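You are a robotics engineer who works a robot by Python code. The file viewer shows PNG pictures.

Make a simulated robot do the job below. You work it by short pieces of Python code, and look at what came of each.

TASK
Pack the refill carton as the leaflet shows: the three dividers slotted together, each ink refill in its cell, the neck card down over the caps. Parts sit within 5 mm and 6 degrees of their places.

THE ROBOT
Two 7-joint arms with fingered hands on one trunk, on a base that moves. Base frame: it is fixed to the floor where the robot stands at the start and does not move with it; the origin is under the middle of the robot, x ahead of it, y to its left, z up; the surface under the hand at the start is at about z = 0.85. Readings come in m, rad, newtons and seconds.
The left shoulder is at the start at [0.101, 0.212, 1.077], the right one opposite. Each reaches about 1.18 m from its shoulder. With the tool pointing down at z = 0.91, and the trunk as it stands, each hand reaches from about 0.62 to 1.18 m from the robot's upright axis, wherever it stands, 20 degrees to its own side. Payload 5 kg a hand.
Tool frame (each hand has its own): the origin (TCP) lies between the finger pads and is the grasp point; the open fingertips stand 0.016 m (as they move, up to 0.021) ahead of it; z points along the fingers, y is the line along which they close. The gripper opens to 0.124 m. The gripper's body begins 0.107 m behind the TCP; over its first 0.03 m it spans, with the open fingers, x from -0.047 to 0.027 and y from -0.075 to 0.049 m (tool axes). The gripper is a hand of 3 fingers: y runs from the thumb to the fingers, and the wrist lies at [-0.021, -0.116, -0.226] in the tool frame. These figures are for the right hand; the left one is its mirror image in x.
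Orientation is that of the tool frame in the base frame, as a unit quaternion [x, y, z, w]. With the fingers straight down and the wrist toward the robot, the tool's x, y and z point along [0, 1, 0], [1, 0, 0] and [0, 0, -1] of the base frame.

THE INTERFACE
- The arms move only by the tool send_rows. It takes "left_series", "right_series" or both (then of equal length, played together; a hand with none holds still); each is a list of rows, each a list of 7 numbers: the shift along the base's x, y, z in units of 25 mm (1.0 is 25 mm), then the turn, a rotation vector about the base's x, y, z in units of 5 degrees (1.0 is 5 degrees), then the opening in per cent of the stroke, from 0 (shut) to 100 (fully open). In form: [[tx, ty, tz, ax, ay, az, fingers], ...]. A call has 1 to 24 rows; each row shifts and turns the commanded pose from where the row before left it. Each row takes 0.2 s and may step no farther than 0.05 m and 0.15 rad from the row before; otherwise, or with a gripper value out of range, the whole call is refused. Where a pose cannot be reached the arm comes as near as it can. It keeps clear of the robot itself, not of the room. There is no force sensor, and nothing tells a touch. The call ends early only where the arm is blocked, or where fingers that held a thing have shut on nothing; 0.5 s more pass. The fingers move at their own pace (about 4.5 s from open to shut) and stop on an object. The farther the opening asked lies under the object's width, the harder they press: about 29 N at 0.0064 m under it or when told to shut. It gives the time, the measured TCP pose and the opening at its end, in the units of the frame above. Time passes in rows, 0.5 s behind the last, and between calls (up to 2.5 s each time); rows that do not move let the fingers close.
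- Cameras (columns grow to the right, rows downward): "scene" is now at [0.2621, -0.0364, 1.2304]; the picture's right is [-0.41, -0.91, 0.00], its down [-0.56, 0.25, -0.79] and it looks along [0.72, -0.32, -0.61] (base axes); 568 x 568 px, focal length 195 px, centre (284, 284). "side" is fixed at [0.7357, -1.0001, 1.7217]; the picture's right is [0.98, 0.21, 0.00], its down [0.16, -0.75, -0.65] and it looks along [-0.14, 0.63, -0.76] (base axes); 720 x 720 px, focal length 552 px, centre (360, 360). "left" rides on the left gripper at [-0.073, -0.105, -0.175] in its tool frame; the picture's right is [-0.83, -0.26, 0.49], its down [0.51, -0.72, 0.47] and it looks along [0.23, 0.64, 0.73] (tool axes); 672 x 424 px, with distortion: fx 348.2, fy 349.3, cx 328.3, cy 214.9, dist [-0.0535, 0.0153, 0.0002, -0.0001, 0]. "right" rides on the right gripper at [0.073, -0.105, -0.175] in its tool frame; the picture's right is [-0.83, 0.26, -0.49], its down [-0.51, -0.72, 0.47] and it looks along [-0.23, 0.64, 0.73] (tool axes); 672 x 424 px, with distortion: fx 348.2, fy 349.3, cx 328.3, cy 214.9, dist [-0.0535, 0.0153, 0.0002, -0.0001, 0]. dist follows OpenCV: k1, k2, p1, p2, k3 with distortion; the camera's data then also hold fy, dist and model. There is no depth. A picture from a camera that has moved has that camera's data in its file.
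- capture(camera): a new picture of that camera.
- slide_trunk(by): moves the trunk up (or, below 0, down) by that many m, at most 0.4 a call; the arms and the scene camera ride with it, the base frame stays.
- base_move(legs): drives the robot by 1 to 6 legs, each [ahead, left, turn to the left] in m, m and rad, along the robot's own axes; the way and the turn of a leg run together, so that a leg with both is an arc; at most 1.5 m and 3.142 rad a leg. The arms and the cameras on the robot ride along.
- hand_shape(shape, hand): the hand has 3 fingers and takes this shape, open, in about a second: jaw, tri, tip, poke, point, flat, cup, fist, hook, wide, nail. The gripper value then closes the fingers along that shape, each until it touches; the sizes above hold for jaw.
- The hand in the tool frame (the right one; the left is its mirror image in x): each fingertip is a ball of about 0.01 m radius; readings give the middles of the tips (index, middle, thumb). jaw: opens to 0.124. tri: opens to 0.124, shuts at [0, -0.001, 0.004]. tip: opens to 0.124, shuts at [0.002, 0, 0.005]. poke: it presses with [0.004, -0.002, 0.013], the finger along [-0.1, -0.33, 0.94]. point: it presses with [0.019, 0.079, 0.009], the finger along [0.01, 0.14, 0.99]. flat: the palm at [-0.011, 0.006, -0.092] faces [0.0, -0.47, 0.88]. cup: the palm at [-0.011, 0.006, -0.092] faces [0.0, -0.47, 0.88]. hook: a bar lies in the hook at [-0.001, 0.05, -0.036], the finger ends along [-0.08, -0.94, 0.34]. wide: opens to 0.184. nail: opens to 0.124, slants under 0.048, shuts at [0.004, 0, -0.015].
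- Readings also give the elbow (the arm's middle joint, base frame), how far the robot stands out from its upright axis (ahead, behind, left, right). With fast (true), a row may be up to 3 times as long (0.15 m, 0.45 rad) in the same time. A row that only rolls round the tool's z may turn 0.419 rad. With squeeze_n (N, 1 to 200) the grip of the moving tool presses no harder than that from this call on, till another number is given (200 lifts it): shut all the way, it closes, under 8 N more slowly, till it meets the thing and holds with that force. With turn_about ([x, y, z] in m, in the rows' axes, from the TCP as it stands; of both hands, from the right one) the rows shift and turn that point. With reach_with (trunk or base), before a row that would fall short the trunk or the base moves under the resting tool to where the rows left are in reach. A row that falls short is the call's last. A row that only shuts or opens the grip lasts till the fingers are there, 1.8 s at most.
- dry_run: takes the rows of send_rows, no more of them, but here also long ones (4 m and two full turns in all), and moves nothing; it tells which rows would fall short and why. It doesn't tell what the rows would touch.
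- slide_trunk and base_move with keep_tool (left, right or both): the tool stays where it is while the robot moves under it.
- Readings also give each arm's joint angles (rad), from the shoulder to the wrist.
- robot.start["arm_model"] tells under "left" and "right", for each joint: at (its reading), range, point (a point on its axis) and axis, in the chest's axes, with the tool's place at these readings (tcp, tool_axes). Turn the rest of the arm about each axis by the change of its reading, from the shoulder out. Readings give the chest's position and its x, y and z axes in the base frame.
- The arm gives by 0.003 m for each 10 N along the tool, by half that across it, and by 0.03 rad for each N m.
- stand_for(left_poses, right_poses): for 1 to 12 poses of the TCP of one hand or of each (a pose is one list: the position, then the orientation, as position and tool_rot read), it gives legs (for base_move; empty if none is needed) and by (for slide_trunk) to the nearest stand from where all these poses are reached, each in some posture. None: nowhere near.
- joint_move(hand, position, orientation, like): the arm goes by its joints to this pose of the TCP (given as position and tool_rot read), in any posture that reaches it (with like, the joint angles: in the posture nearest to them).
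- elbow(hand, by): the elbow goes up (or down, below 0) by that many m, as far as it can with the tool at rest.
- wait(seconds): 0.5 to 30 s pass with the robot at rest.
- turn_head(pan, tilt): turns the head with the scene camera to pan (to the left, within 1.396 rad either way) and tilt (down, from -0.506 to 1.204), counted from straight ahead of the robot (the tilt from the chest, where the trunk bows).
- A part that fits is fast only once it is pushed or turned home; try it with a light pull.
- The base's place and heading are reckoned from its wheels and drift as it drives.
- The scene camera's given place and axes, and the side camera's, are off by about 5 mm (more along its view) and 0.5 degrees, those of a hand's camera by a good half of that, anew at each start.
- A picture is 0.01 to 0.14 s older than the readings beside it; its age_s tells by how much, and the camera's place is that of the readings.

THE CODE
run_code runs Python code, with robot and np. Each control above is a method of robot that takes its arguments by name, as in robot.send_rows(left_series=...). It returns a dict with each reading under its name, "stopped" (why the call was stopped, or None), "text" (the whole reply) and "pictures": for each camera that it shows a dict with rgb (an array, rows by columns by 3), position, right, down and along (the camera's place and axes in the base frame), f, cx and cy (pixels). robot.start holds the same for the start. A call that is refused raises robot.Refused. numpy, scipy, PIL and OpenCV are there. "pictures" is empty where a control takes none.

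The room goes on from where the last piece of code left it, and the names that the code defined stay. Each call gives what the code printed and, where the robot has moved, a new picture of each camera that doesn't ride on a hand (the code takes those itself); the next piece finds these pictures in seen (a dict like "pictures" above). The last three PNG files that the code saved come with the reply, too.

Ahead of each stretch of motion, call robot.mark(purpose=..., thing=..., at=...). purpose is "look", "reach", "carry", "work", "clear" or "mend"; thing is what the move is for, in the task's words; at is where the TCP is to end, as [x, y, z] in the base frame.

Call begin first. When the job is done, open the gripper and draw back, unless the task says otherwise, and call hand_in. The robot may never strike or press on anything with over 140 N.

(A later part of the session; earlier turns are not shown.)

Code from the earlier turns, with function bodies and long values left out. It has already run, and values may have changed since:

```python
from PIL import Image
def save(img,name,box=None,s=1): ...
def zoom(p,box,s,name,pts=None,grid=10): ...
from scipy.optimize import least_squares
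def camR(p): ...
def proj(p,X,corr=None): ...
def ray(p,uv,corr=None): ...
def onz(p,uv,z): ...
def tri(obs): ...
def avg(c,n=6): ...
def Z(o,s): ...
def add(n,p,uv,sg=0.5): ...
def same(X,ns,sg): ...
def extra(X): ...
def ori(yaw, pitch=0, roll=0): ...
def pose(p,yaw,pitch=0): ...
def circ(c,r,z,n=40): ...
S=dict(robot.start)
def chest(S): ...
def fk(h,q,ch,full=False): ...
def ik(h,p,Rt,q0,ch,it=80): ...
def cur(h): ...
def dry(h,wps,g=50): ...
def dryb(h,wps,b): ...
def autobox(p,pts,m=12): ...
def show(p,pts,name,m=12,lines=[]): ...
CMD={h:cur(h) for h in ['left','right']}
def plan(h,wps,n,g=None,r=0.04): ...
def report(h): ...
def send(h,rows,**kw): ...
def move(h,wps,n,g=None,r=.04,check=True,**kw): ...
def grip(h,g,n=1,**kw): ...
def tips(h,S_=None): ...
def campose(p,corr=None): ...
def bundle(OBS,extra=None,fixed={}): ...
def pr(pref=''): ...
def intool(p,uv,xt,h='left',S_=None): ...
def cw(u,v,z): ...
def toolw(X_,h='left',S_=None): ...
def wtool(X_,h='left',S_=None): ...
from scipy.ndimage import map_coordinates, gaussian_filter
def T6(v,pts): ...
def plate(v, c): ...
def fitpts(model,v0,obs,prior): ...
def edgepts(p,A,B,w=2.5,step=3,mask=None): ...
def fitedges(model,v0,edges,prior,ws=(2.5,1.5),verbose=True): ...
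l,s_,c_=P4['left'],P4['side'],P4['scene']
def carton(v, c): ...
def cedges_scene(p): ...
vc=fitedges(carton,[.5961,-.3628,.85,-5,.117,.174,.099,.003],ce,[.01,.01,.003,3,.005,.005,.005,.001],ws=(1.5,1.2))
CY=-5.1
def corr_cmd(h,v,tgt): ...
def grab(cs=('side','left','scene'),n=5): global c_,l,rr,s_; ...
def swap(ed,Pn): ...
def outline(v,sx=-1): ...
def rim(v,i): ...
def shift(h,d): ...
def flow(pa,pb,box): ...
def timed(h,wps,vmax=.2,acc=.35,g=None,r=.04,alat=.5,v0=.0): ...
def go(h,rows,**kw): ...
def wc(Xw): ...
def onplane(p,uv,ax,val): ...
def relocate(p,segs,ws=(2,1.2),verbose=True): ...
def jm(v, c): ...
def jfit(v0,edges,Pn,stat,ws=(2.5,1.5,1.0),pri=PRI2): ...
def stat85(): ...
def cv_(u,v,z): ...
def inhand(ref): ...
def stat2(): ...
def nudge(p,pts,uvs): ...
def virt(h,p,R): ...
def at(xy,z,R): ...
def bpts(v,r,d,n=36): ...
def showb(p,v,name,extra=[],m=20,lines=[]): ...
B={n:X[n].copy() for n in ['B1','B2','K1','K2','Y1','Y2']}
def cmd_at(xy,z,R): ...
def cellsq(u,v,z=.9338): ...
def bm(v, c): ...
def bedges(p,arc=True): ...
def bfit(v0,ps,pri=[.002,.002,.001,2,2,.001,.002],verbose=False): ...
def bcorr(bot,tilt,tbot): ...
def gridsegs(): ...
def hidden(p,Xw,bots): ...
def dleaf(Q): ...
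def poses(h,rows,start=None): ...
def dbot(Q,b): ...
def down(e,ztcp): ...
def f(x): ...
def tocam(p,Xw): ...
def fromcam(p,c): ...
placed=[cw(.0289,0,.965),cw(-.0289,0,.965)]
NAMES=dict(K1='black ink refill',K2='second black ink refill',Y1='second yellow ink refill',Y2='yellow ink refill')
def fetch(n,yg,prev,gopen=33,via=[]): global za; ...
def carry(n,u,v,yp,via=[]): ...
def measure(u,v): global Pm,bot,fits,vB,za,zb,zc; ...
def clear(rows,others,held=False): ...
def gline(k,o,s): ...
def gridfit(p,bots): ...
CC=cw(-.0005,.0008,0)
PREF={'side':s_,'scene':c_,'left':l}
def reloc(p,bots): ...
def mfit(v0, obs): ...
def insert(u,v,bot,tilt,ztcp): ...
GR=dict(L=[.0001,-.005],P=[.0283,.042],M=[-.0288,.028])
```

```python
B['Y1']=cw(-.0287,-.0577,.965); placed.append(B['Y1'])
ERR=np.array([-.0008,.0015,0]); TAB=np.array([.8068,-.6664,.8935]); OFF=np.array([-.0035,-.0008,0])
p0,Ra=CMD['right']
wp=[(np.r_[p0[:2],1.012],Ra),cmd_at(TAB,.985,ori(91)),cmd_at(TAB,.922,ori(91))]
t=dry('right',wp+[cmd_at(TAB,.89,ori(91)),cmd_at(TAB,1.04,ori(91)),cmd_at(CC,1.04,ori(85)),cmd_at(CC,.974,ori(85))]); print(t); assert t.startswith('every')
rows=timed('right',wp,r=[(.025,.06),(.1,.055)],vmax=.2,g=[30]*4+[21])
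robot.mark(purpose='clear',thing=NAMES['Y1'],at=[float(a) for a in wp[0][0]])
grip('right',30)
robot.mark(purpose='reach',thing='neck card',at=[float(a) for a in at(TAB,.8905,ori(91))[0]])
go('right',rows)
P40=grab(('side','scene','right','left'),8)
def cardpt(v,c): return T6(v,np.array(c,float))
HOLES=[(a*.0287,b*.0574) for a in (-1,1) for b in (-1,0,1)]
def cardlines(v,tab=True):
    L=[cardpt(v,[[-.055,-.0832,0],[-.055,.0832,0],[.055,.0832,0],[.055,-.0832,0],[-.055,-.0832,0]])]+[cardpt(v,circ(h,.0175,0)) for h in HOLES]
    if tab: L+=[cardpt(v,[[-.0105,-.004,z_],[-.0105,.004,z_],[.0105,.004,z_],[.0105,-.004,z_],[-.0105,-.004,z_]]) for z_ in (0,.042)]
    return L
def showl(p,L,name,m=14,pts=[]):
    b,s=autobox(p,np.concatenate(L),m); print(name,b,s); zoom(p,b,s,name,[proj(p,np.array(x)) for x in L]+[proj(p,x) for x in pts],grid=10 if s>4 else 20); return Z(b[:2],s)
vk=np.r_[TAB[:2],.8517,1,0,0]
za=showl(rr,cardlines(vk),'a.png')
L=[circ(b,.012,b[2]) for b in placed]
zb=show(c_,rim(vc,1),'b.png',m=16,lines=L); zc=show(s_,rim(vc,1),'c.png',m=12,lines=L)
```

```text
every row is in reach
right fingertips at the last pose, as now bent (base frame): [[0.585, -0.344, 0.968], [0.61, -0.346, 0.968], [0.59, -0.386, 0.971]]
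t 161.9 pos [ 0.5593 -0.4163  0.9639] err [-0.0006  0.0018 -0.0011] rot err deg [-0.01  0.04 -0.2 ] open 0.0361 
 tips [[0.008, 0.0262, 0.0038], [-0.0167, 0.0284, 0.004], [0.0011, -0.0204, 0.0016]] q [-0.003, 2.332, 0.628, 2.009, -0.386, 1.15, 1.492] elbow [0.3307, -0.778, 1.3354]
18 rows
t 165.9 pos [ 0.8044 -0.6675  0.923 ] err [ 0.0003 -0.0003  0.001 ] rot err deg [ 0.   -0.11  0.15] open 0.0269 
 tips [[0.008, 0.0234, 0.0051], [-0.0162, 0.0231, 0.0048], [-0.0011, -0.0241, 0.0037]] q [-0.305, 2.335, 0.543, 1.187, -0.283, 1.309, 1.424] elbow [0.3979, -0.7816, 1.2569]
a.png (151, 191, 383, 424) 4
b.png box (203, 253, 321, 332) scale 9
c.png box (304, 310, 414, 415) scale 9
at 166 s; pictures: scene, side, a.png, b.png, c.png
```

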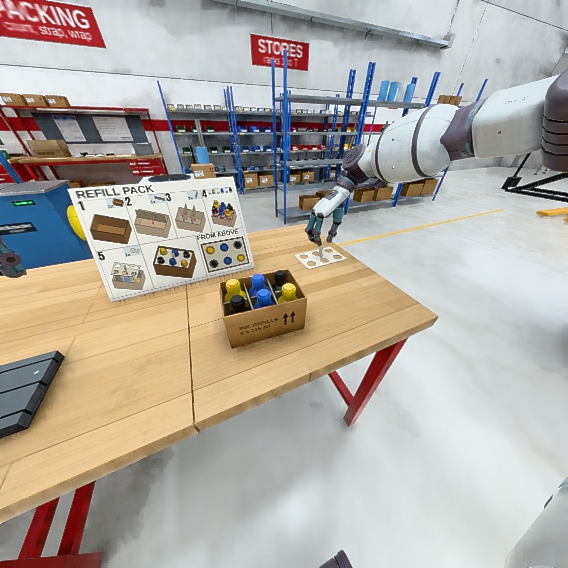

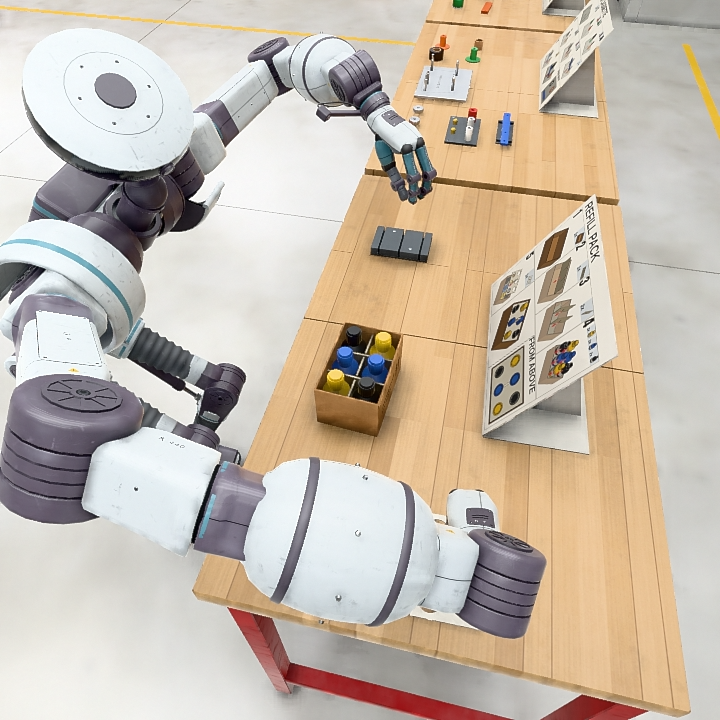

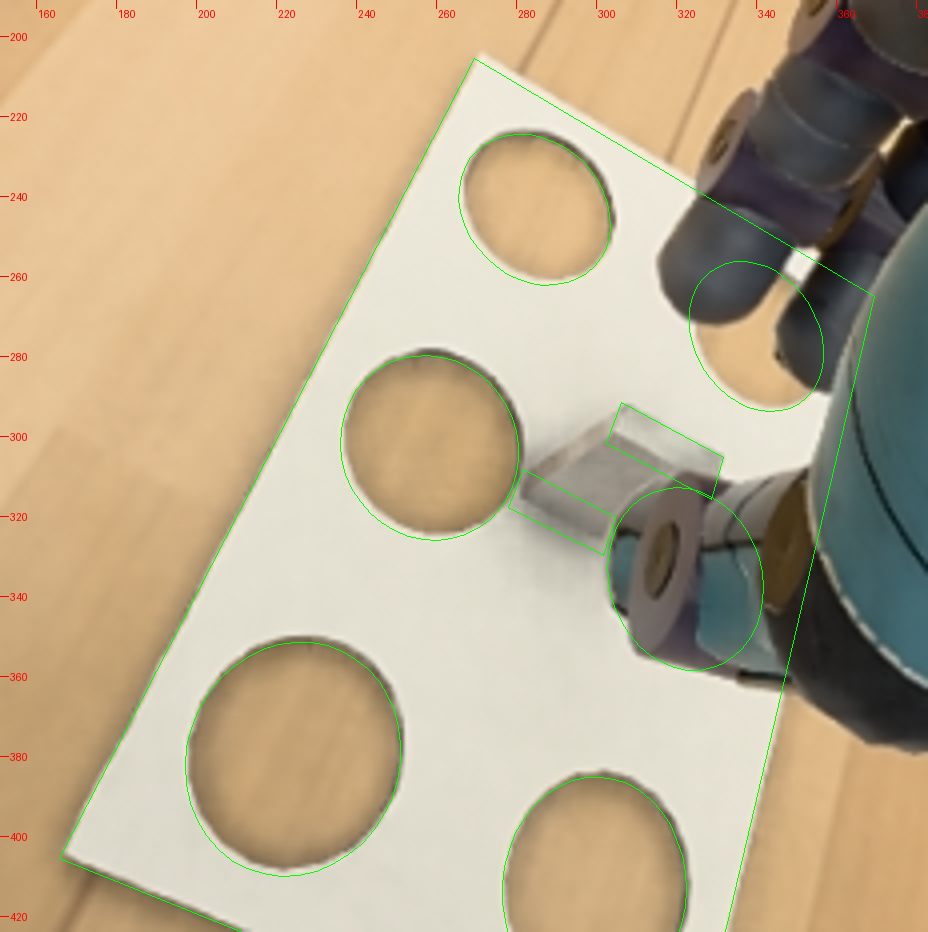

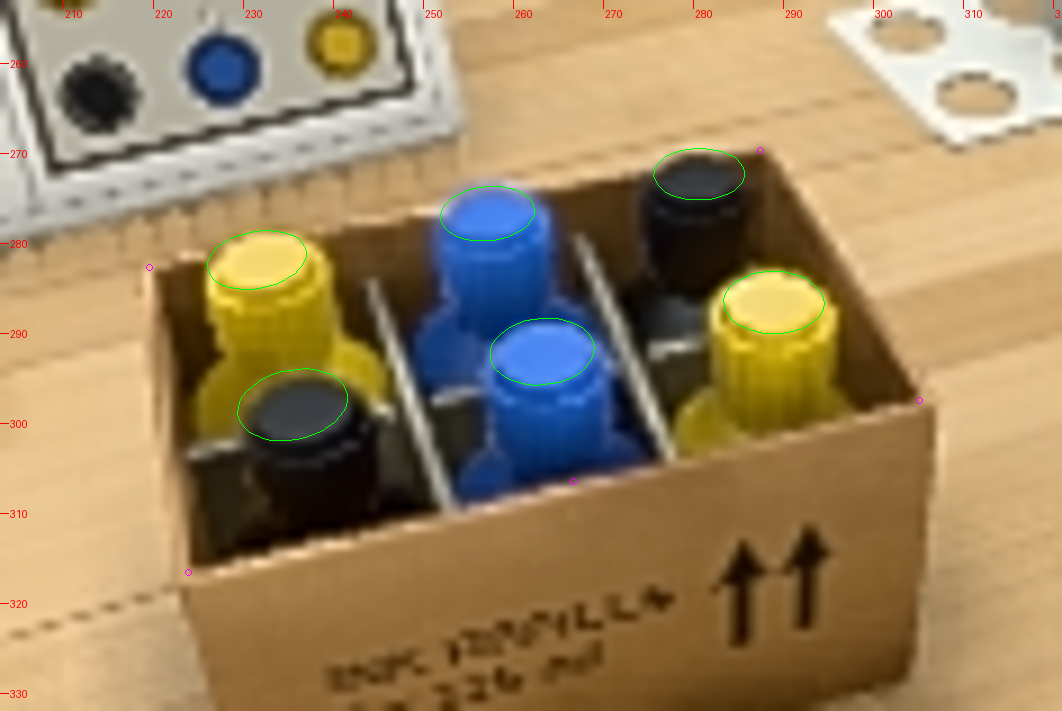

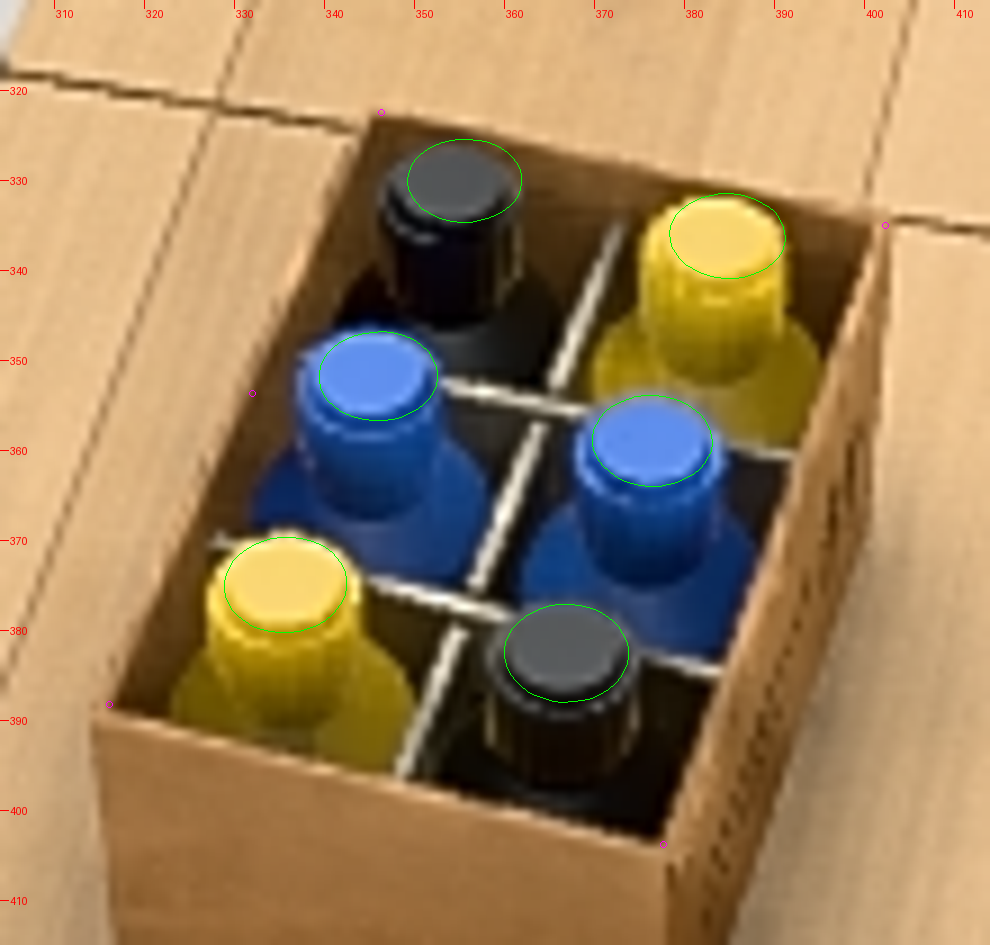

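```python
P41=grab(('side','scene','right','left'),5)
Image.fromarray(rr['rgb']).resize((1344,848)).save('a.png')
showl(s_,cardlines(vk),'b.png',m=40,pts=list(tips('right')))
Image.fromarray(s_['rgb']).save('c.png')
print(S['right_fingertips'],tips('right'))
```

```text
b.png (369, 471, 529, 670) 5
[[0.008, 0.0234, 0.0051], [-0.0162, 0.0231, 0.0048], [-0.0011, -0.0241, 0.0037]] [[ 0.7959 -0.6443  0.9179]
 [ 0.8201 -0.6441  0.9182]
 [ 0.806  -0.6916  0.9193]]
at 166 s; pictures: a.png, b.png, c.png
```

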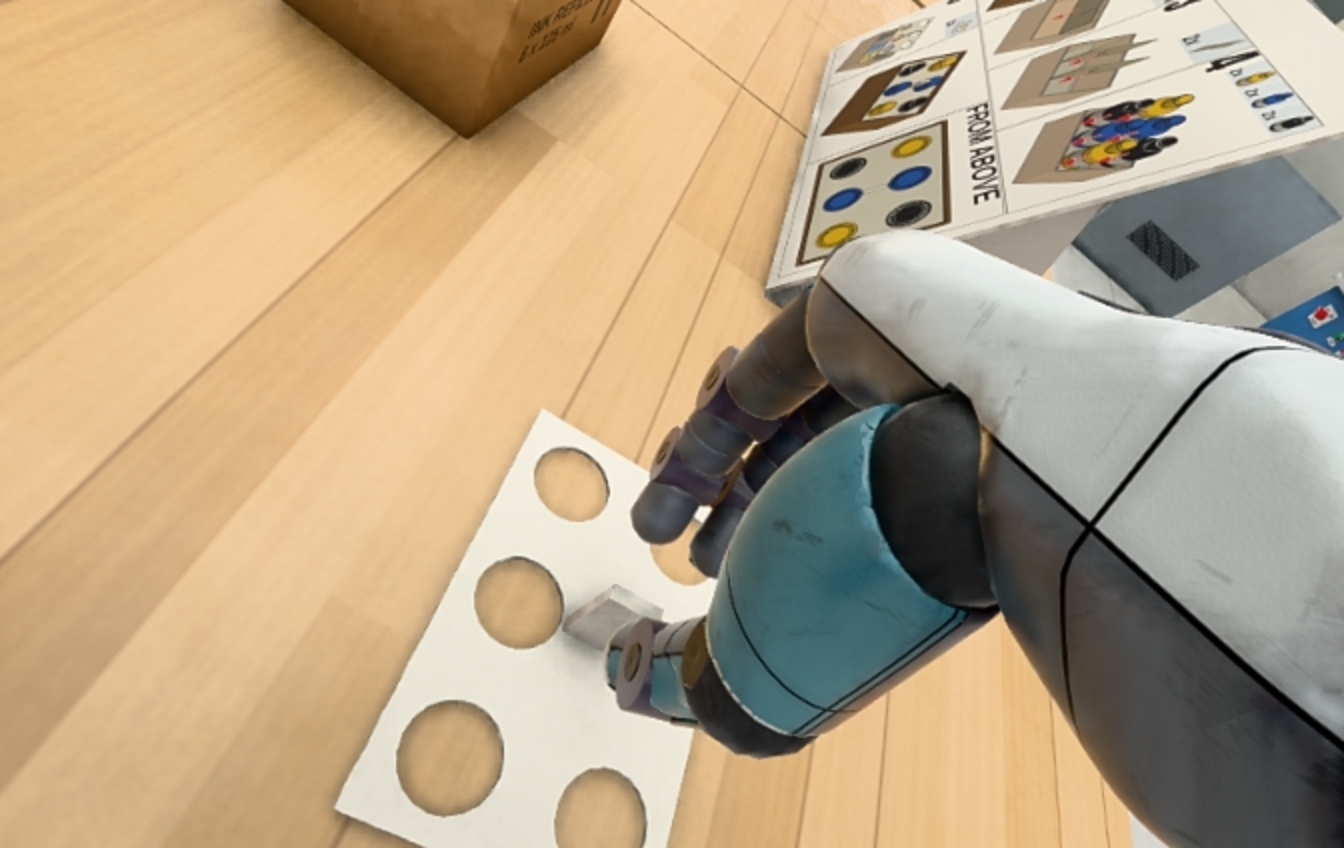

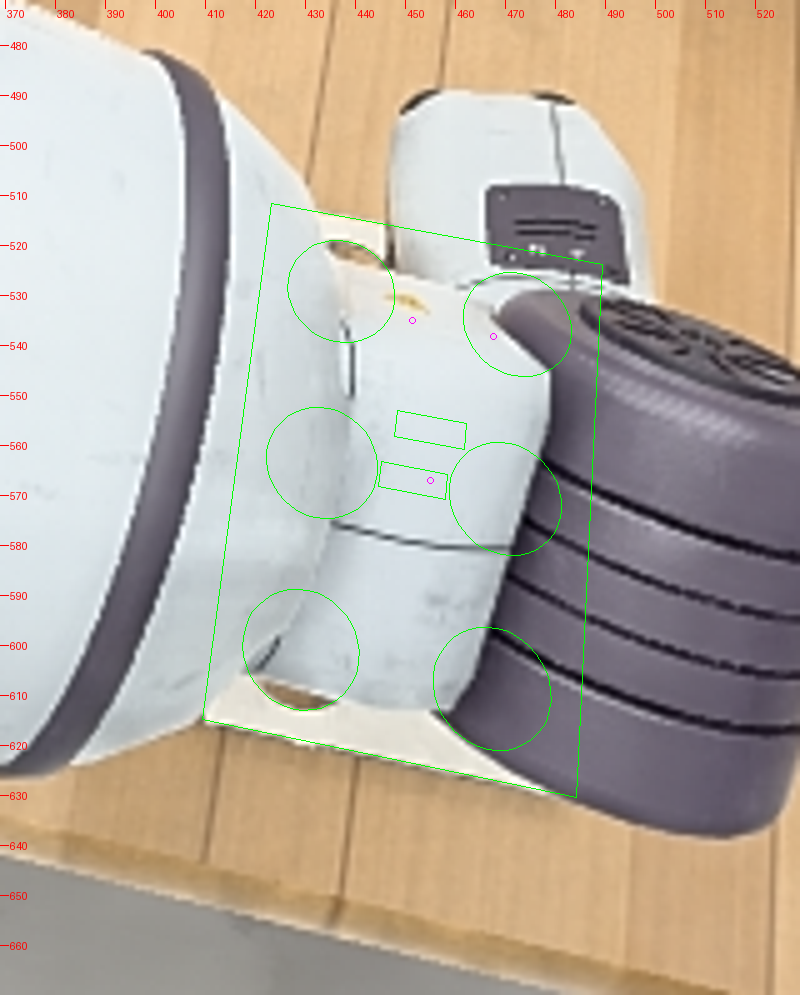

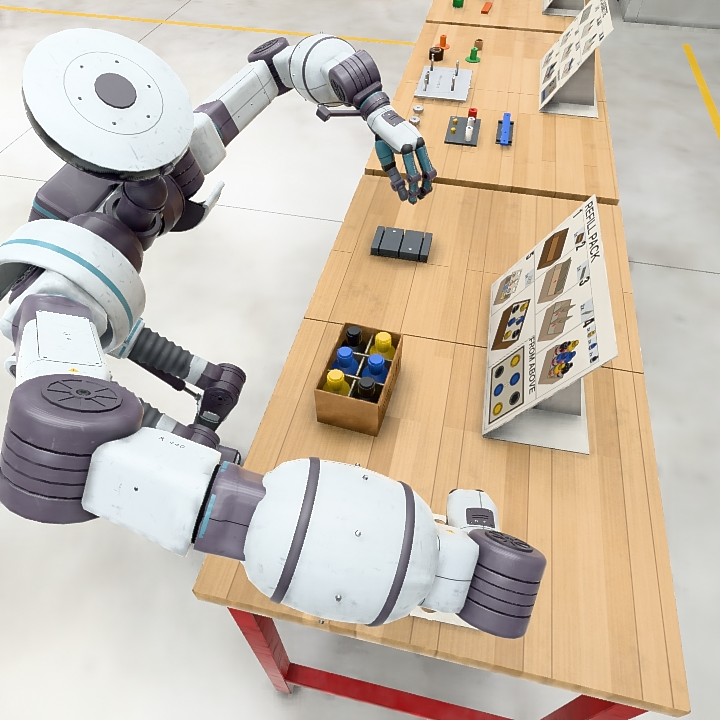

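```python
p,R=CMD['right']
tg=np.array([p[0]-.0007,p[1]+.002,.8905])
robot.mark(purpose='reach',thing='neck card',at=[float(x) for x in tg])
move('right',[(tg,R)],5,g=16)
P42=grab(('side','scene','right'),5)
print(tips('right'))
showl(rr,cardlines(vk),'a.png',m=20,pts=list(tips('right')))
showl(c_,cardlines(vk),'b.png',m=20,pts=list(tips('right')))
```

```text
t 167.2 pos [ 0.8026 -0.664   0.8908] err [-0.0008  0.0012  0.0003] rot err deg [ 0.   -0.11  0.15] open 0.0206 
 tips [[0.0081, 0.0189, 0.0046], [-0.0161, 0.019, 0.005], [-0.0003, -0.0206, 0.0025]] q [-0.337, 2.33, 0.538, 1.208, -0.281, 1.265, 1.403] elbow [0.4018, -0.7829, 1.245]
[[ 0.7941 -0.6453  0.8862]
 [ 0.8183 -0.6447  0.8858]
 [ 0.8033 -0.6846  0.8883]]
a.png (153, 170, 410, 424) 3
b.png (274, 225, 367, 288) 12
at 167 s; pictures: scene, side, a.png, b.png
```

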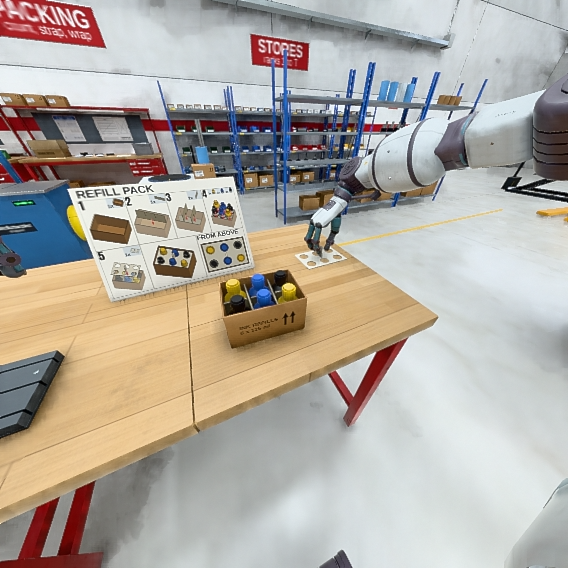

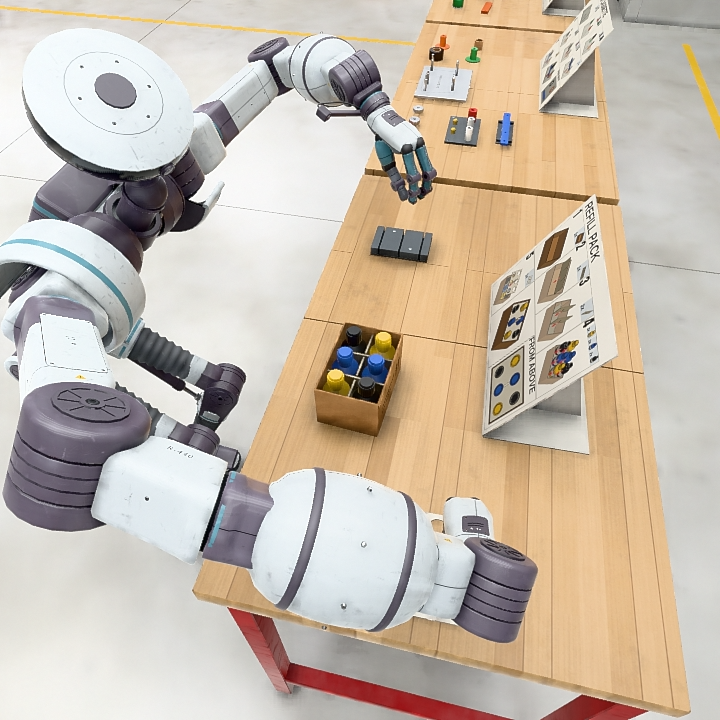

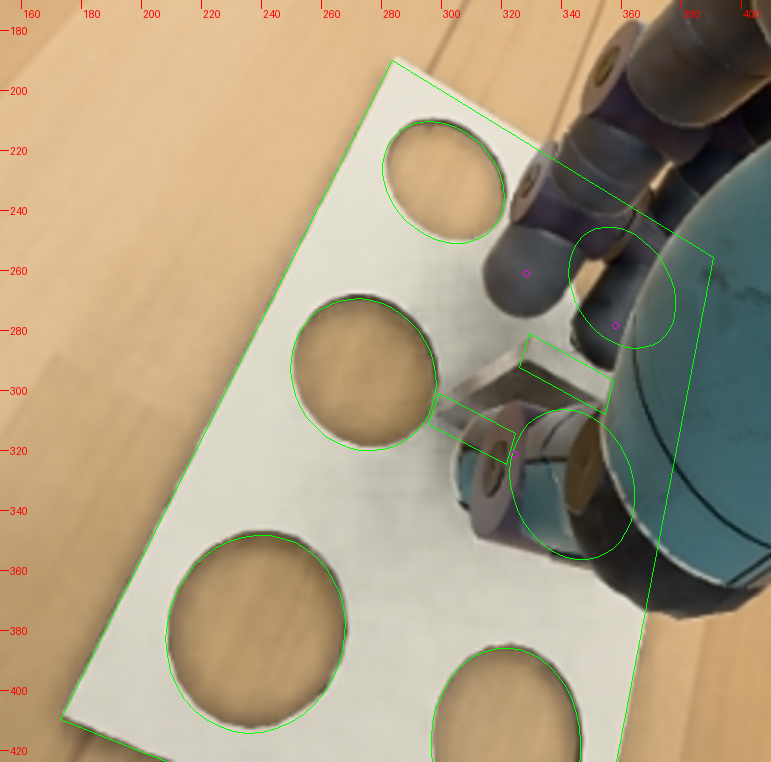

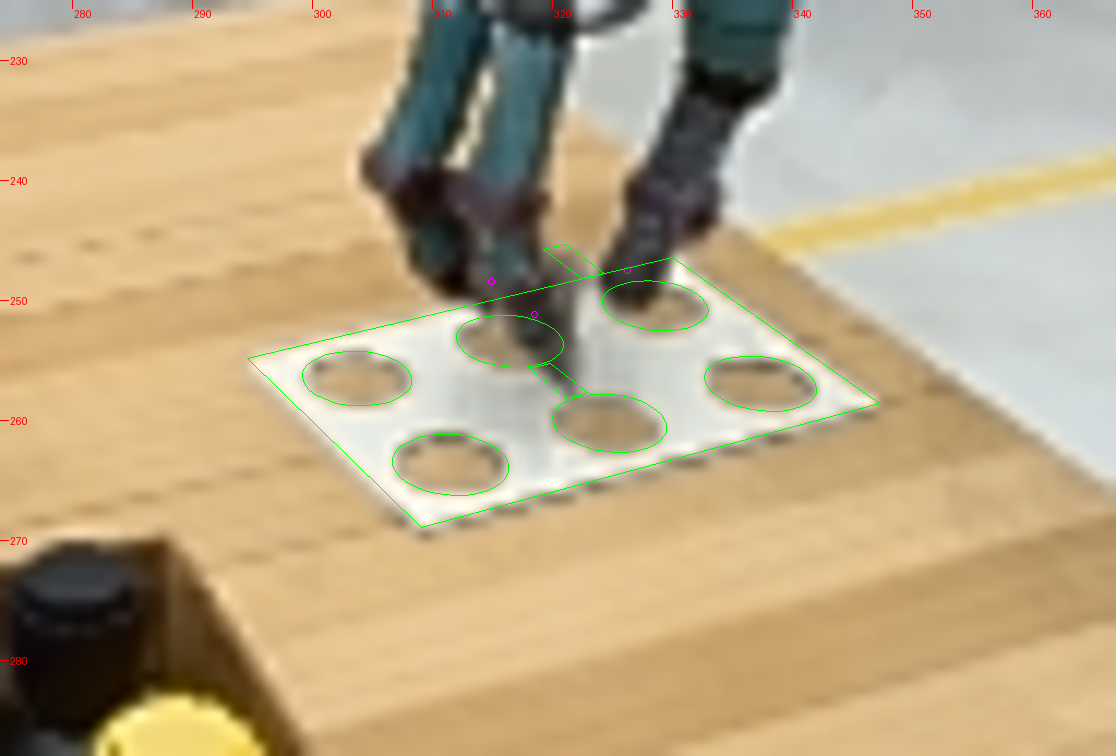

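```python
grip('right',0,n=1,squeeze_n=8)
P43=grab(('side','scene','right'),5)
print(tips('right'))
showl(rr,cardlines(vk),'a.png',m=20,pts=list(tips('right')))
showl(c_,cardlines(vk),'b.png',m=20,pts=list(tips('right')))
```

```text
t 168.9 pos [ 0.8023 -0.664   0.8907] err [-0.0011  0.0012  0.0002] rot err deg [ 0.   -0.11  0.15] open 0.0016 
 tips [[0.0079, 0.0083, 0.0049], [-0.016, 0.009, 0.0045], [-0.0006, -0.0129, 0.0028]] q [-0.337, 2.33, 0.538, 1.208, -0.281, 1.264, 1.403] elbow [0.4018, -0.7829, 1.245]
[[ 0.7942 -0.6559  0.8858]
 [ 0.8181 -0.6547  0.8862]
 [ 0.8032 -0.6769  0.8879]]
a.png (153, 170, 411, 424) 3
b.png (274, 225, 367, 288) 12
at 169 s; pictures: scene, side, a.png, b.png
```

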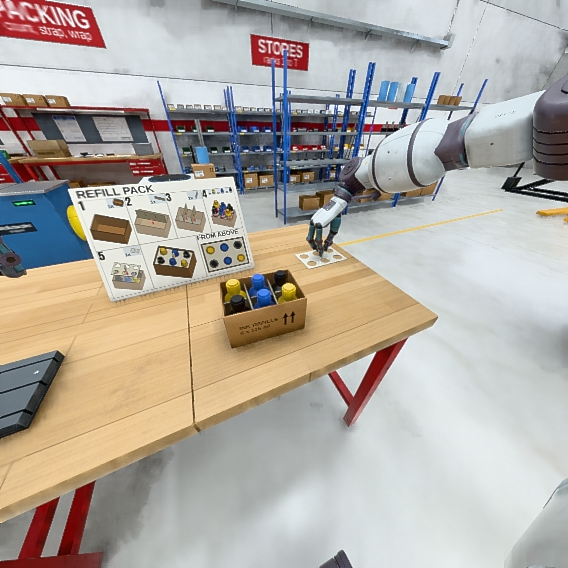

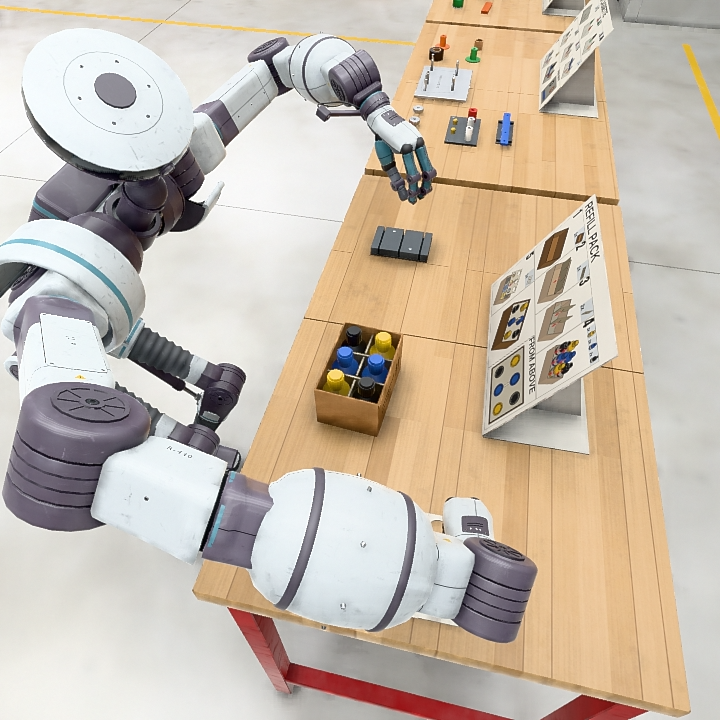

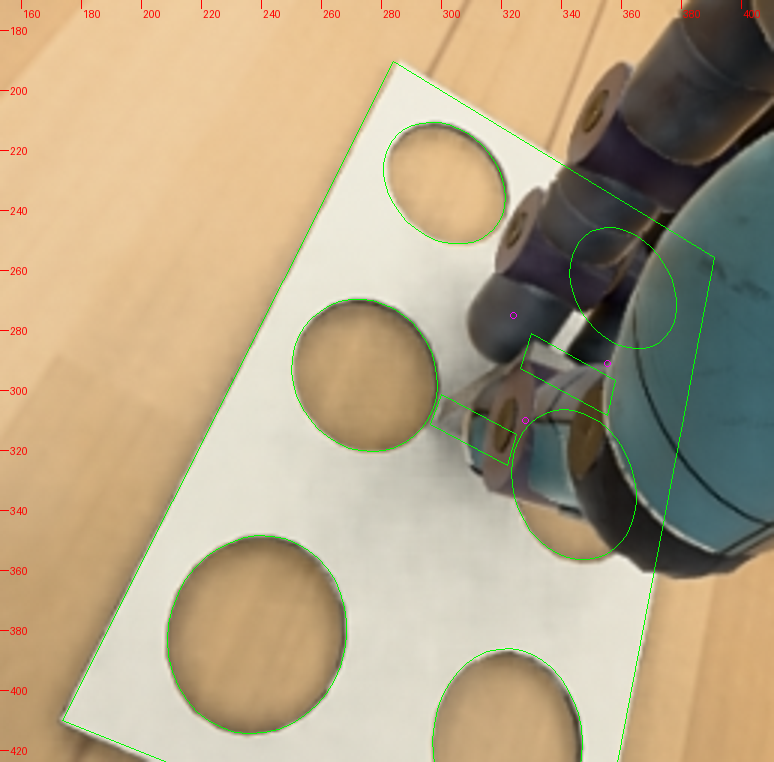

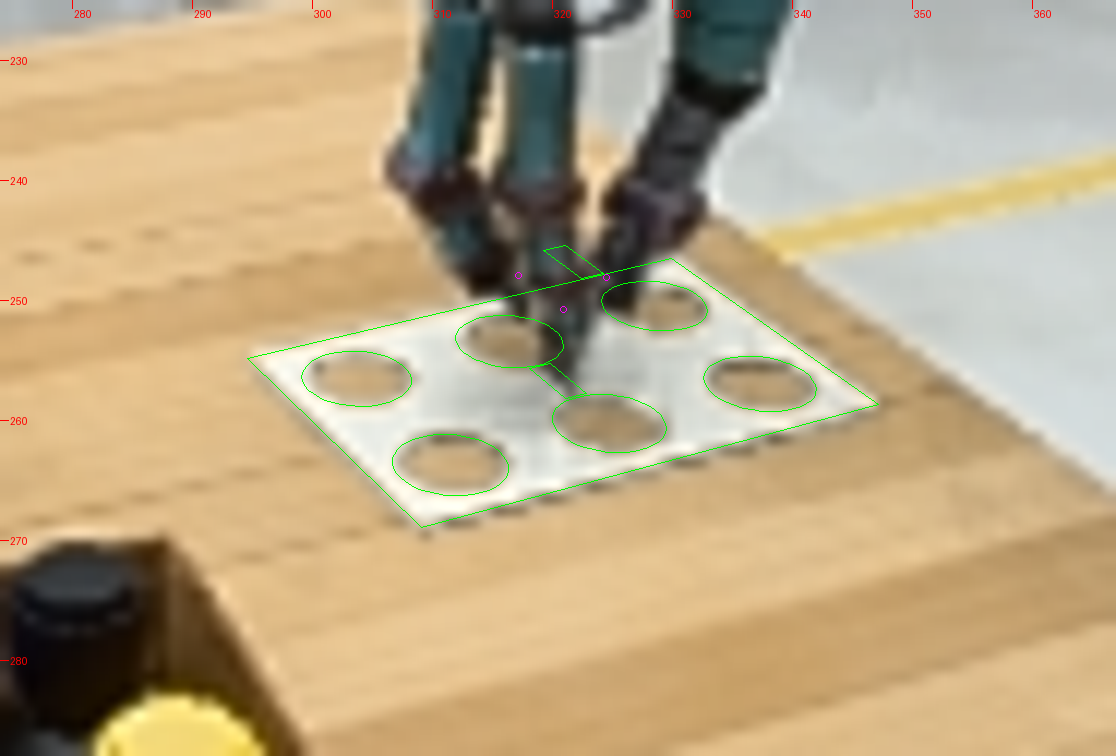

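```python
robot.mark(purpose='carry',thing='neck card',at=[float(CC[0])-.004,float(CC[1])+.002,.975])
S43=dict(S)
move('right',[shift('right',[0,0,.025])],5)
P44=grab(('side','scene','right'),5)
vk2=np.array(vk,float); vk2[:3]+=np.array(S['right_position'])-S43['right_position']
showl(rr,cardlines(vk2),'a.png',m=20,pts=list(tips('right')))
showl(c_,cardlines(vk2),'b.png',m=20,pts=list(tips('right')))
```

```text
t 170.3 pos [ 0.8032 -0.6659  0.9164] err [-0.0002 -0.0007  0.0009] rot err deg [ 0.   -0.23  0.15] open 0.0016 
 tips [[0.0079, 0.0083, 0.0049], [-0.016, 0.009, 0.0045], [-0.0006, -0.0129, 0.0028]] q [-0.312, 2.328, 0.552, 1.197, -0.293, 1.299, 1.428] elbow [0.3961, -0.7826, 1.253]
a.png (154, 171, 412, 424) 3
b.png (275, 218, 368, 282) 12
at 170 s; pictures: scene, side, a.png, b.png
```

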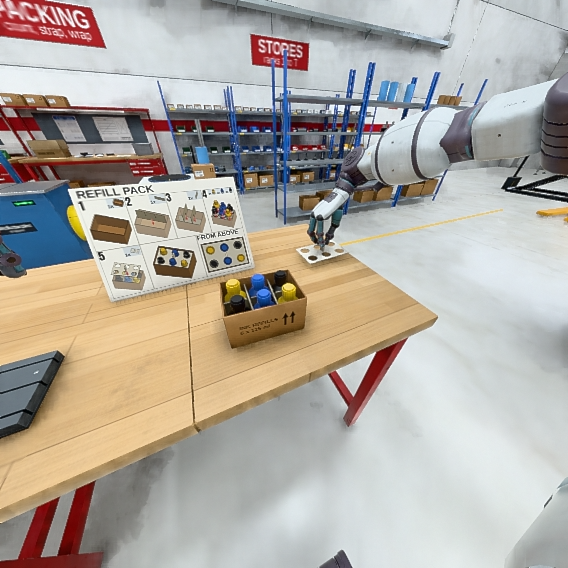

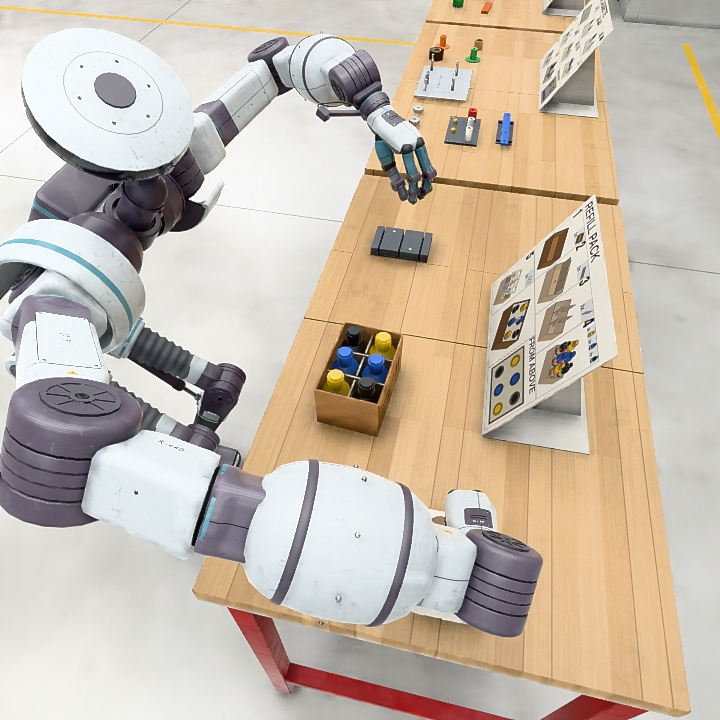

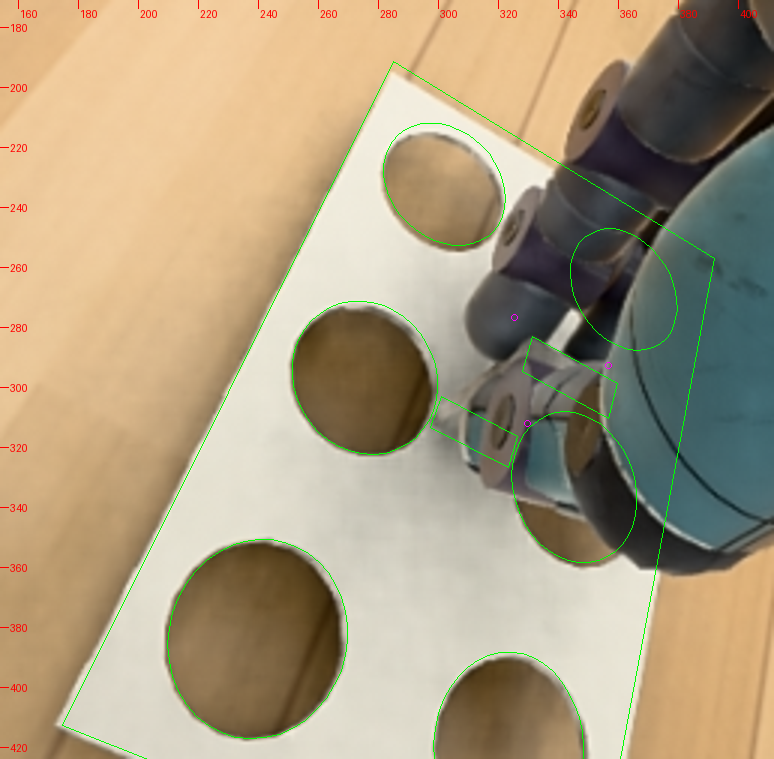

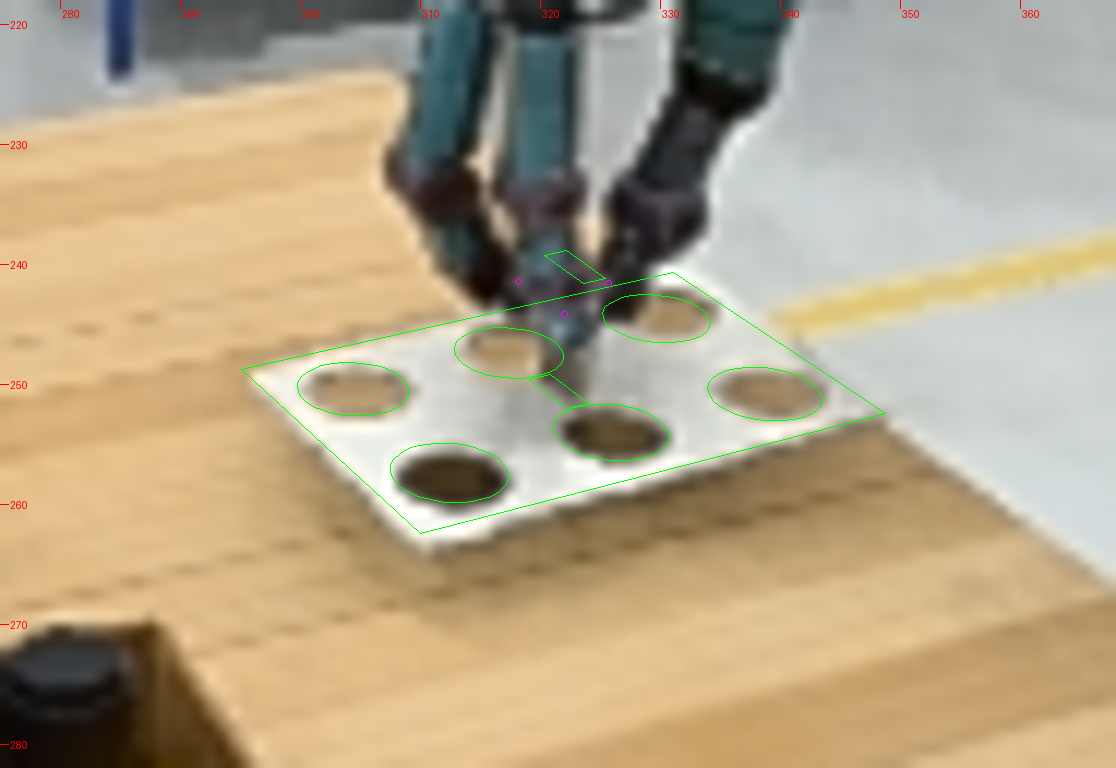

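```python
def cardsamples(hx=.055,hy=.0832,r=.0175):
    C=[];Nn=[]
    for t in np.linspace(-.92,.92,24):
        for s in (-1,1):
            C.append([s*hx,t*hy,0]);Nn.append([s,0,0])
    for t in np.linspace(-.9,.9,16):
        for s in (-1,1):
            C.append([t*hx,s*hy,0]);Nn.append([0,s,0])
    for h in HOLES:
        for a in np.linspace(0,2*np.pi,20,endpoint=False):
            C.append([h[0]+r*np.cos(a),h[1]+r*np.sin(a),0]);Nn.append([-np.cos(a),-np.sin(a),0])
    return np.array(C),np.array(Nn,float)
from matplotlib.path import Path as MP_ if False else None
```

```text
Traceback (most recent call last):
  File "code78", line 13
    from matplotlib.path import Path as MP_ if False else None
                                            ^^
SyntaxError: invalid syntax
at 170 s; pictures: none, as the robot has not moved
```

```python
import cv2
def cardsamples(hx=.055,hy=.0832,r=.0175):
    C=[];Nn=[]
    for t in np.linspace(-.92,.92,24):
        for s in (-1,1):
            C.append([s*hx,t*hy,0]);Nn.append([s,0,0])
    for t in np.linspace(-.9,.9,16):
        for s in (-1,1):
            C.append([t*hx,s*hy,0]);Nn.append([0,s,0])
    for h in HOLES:
        for a in np.linspace(0,2*np.pi,20,endpoint=False):
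            C.append([h[0]+r*np.cos(a),h[1]+r*np.sin(a),0]);Nn.append([-np.cos(a),-np.sin(a),0])
    return np.array(C),np.array(Nn,float)
HM=np.array([[345,150],[345,222],[322,232],[304,272],[312,296],[292,306],[303,338],[340,352],[360,368],[672,424],[672,0],[400,0]],np.float32)
def cardedges(p,v,w,mask=None,th=.002,thr=6):
    C,Nn=cardsamples(); X=cardpt(v,C); Nw=cardpt(v,C+Nn)-X
    vis=((np.array(p['position'])-X)*Nw).sum(1)>0
    C=C.copy(); C[vis,2]=-th; X=cardpt(v,C)
    Tn=np.cross([0,0,1],Nn); u=proj(p,X); t=proj(p,cardpt(v,C+Tn*1e-4))-u; n=np.c_[t[:,1],-t[:,0]]; n/=np.linalg.norm(n,axis=1)[:,None]
    o=proj(p,cardpt(v,C+Nn*1e-4))-u; n*=np.sign((n*o).sum(1))[:,None]
    g=gaussian_filter(p['rgb'].astype(float).min(2),.5); H,W=g.shape; out=[]
    ts=np.arange(-w,w+.01,.1)
    for i in range(len(C)):
        if not(4<u[i,0]<W-4 and 4<u[i,1]<H-4): continue
        if mask is not None and any(cv2.pointPolygonTest(np.array(m_,np.float32),(float(u[i,0]),float(u[i,1])),False)>=0 for m_ in mask): continue
        q=u[i]+ts[:,None]*n[i]-.5; pr=map_coordinates(g,q.T[::-1],order=3,prefilter=False); d=-np.gradient(pr,.1); k=d.argmax()
        if d[k]>thr and 0<k<len(ts)-1: out.append((C[i],u[i]+ts[k]*n[i],n[i],vis[i],Nn[i]))
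    return [np.array([o[k] for o in out]) for k in range(5)]
def cardfit(PM,v0,prior,ws=(4,2,1.5),verbose=True):
    v0=np.array(v0,float); v=v0.copy(); prior=np.array(prior,float); m=len(PM)
    for w in ws:
        E=[(p,cardedges(p,v,w*(1 if 'dist' in p else .7),mk)) for p,mk in PM]
        def res(x): return [((proj(p,cardpt(x[:6],e[0]))-e[1])*e[2]).sum(1)+np.where(e[3],x[6+2*i],x[7+2*i]) for i,(p,e) in enumerate(E)]
        f=lambda x:np.r_[np.concatenate([r/.5 for r in res(x)]),(x[:6]-v0)/prior,x[6:]/.5]
        s=least_squares(f,np.r_[v,np.zeros(2*m)],x_scale=np.r_[prior,np.ones(2*m)],loss='soft_l1'); v=s.x[:6]
    if verbose: print([(p['name'],len(r),round(float(r.std()),2)) for (p,e),r in zip(E,res(s.x))],'bias',s.x[6:].round(2),'sd',np.sqrt(np.diag(np.linalg.inv(s.jac.T@s.jac)))[:6])
    return v
PR=[.003,.003,.003,3,3,3]
v42=cardfit([(P42['right'],[HM])],vk,PR); print(v42)
v43=cardfit([(P43['right'],[HM])],vk,PR); print(v43)
v44=cardfit([(P44['right'],[HM])],vk2,PR); print(v44, wtool(v44[:3],'right'), wtool(v43[:3],'right',S43))
showl(P44['right'],cardlines(v44),'a.png',m=20)
```

```text
[('right', 105, 0.28)] bias [-0.4  -0.71] sd [0.0001 0.0001 0.0003 0.0708 0.2961 0.2039]
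[ 0.8068 -0.6656  0.8536  0.8781 -0.0078  0.3033]
[('right', 106, 0.29)] bias [-0.42 -0.68] sd [0.0001 0.0001 0.0003 0.0682 0.2747 0.1889]
[ 0.807  -0.667   0.8538  0.53    0.0267  0.2569]
[('right', 102, 0.35)] bias [-0.28 -0.11] sd [0.0001 0.0001 0.0003 0.0702 0.2773 0.2085]
[ 0.8076 -0.6694  0.8781  0.2226 -1.2588 -1.6697] [-0.0042 -0.0035  0.0383] [-0.0046 -0.0031  0.0369]
a.png (152, 174, 412, 424) 4
at 170 s; pictures: a.png
```

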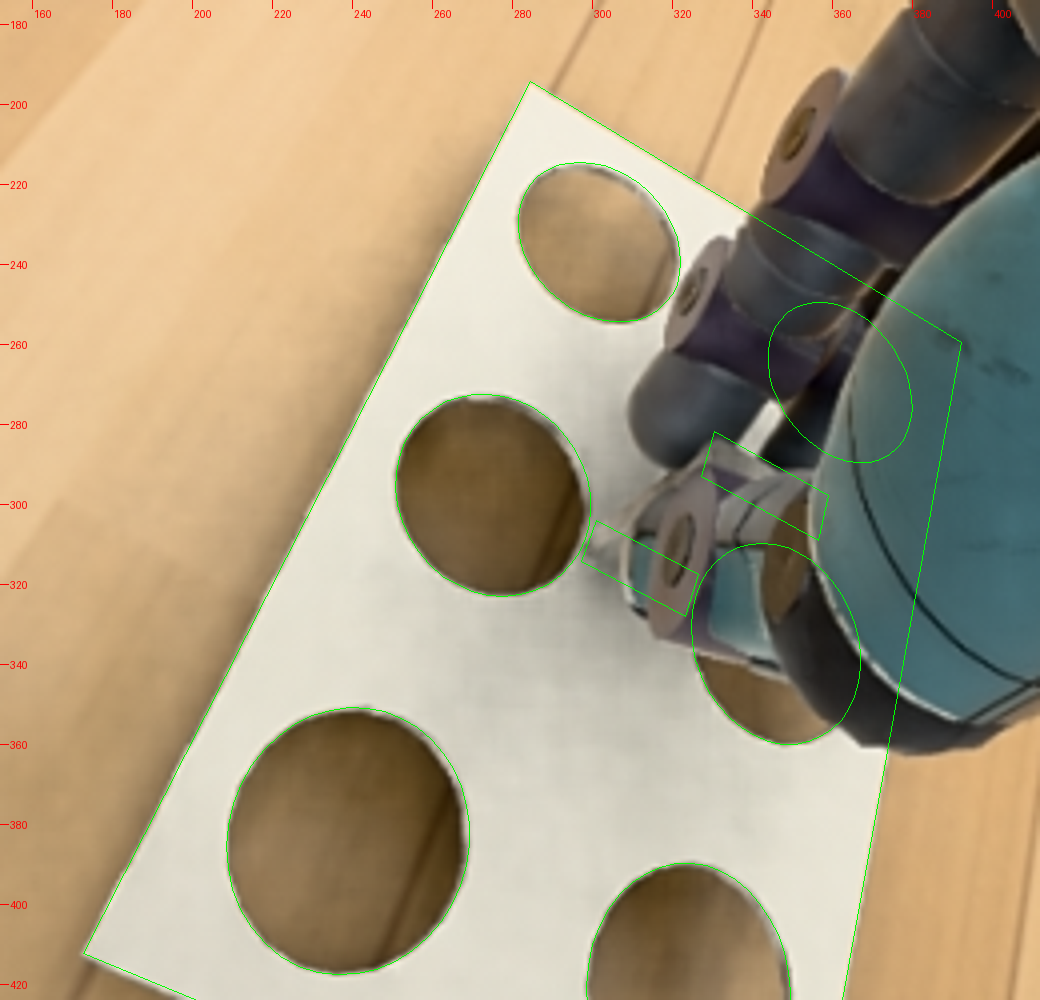

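```python
pe,Re=corr_cmd('right',v44,[CC[0],CC[1],.981,CY,0,.3])
p,R=CMD['right']
print(pe, Re.as_euler('ZYX',degrees=True))
d=(pe-p);d[2]=0;d/=np.linalg.norm(d)
wps=[(np.r_[p[:2]+d[:2]*.03,1.045],R),(np.r_[pe[:2]-d[:2]*.004,1.045],Re),(pe,Re)]
rows=timed('right',wps,r=[(.09,.09),(.05,.02)],vmax=.17,acc=.3)
A=np.array(rows); Q=p+np.cumsum(A[:,:3],0)*.025; print(Q.round(3))
print(robot.dry_run(right_series=rows[:24])['text'][:80])
```

```text
[ 0.5924 -0.3587  1.0186] [175.7204  -1.2312 178.013 ]
[[ 0.803 -0.665  0.918]
 [ 0.802 -0.664  0.924]
 [ 0.801 -0.661  0.935]
 [ 0.798 -0.658  0.954]
 [ 0.793 -0.651  0.982]
 [ 0.784 -0.637  1.01 ]
 [ 0.77  -0.616  1.031]
 [ 0.753 -0.591  1.042]
 [ 0.734 -0.565  1.045]
 [ 0.716 -0.538  1.045]
 [ 0.698 -0.511  1.045]
 [ 0.679 -0.485  1.045]
 [ 0.661 -0.458  1.045]
 [ 0.642 -0.431  1.045]
 [ 0.624 -0.405  1.045]
 [ 0.607 -0.38   1.043]
 [ 0.597 -0.365  1.036]
 [ 0.593 -0.36   1.027]
 [ 0.593 -0.359  1.021]
 [ 0.592 -0.359  1.019]]
every row is in reach
right fingertips at the last pose, as now bent (base frame
at 170 s; pictures: scene, side
```

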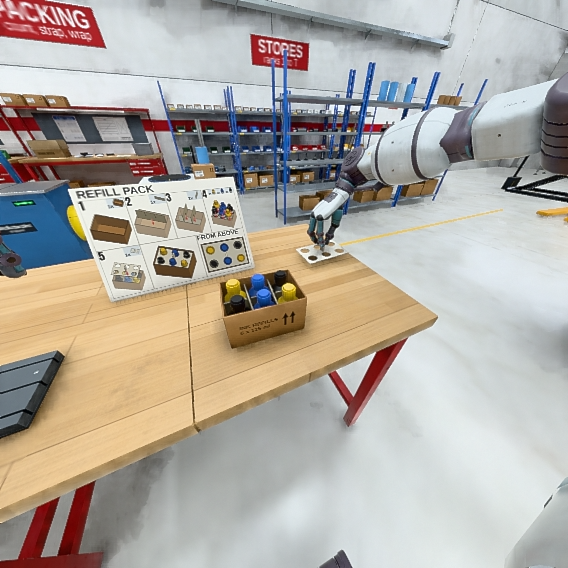

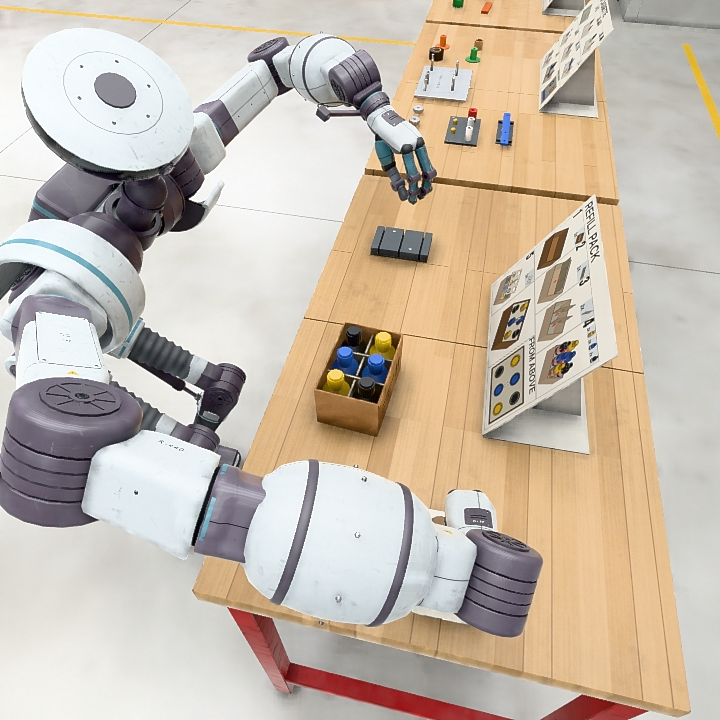

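```python
print(vc,CC,CY,placed)
caps=[circ(b,.0143,b[2]) for b in placed]
for nm,pp in (('a',P41['side']),('b',P41['scene']),('c',P41['left'])):
    showl(pp,[rim(vc,1)]+caps,nm+'.png',m=10)
print(gridfit(P41['left'],placed),GR)
```

```text
[ 0.5956 -0.362   0.8491 -5.135   0.1183  0.1747  0.1     0.0028] [ 0.5956 -0.362   0.    ] -5.1 [array([ 0.6248, -0.3654,  0.965 ]), array([ 0.5672, -0.3602,  0.965 ]), array([ 0.5725, -0.3033,  0.965 ]), array([ 0.6293, -0.3072,  0.965 ]), array([ 0.619 , -0.4219,  0.965 ]), array([ 0.5619, -0.4169,  0.965 ])]
a.png (306, 312, 412, 413) 9
b.png (209, 258, 315, 326) 10
c.png (515, 39, 672, 168) 7
{'L': (-0.0007, -0.0, 16), 'P': (0.0265, 0.037, 11), 'M': (-0.03, -0.032, 9)} {'L': [0.0001, -0.005], 'P': [0.0283, 0.042], 'M': [-0.0288, 0.028]}
at 170 s; pictures: a.png, b.png, c.png
```

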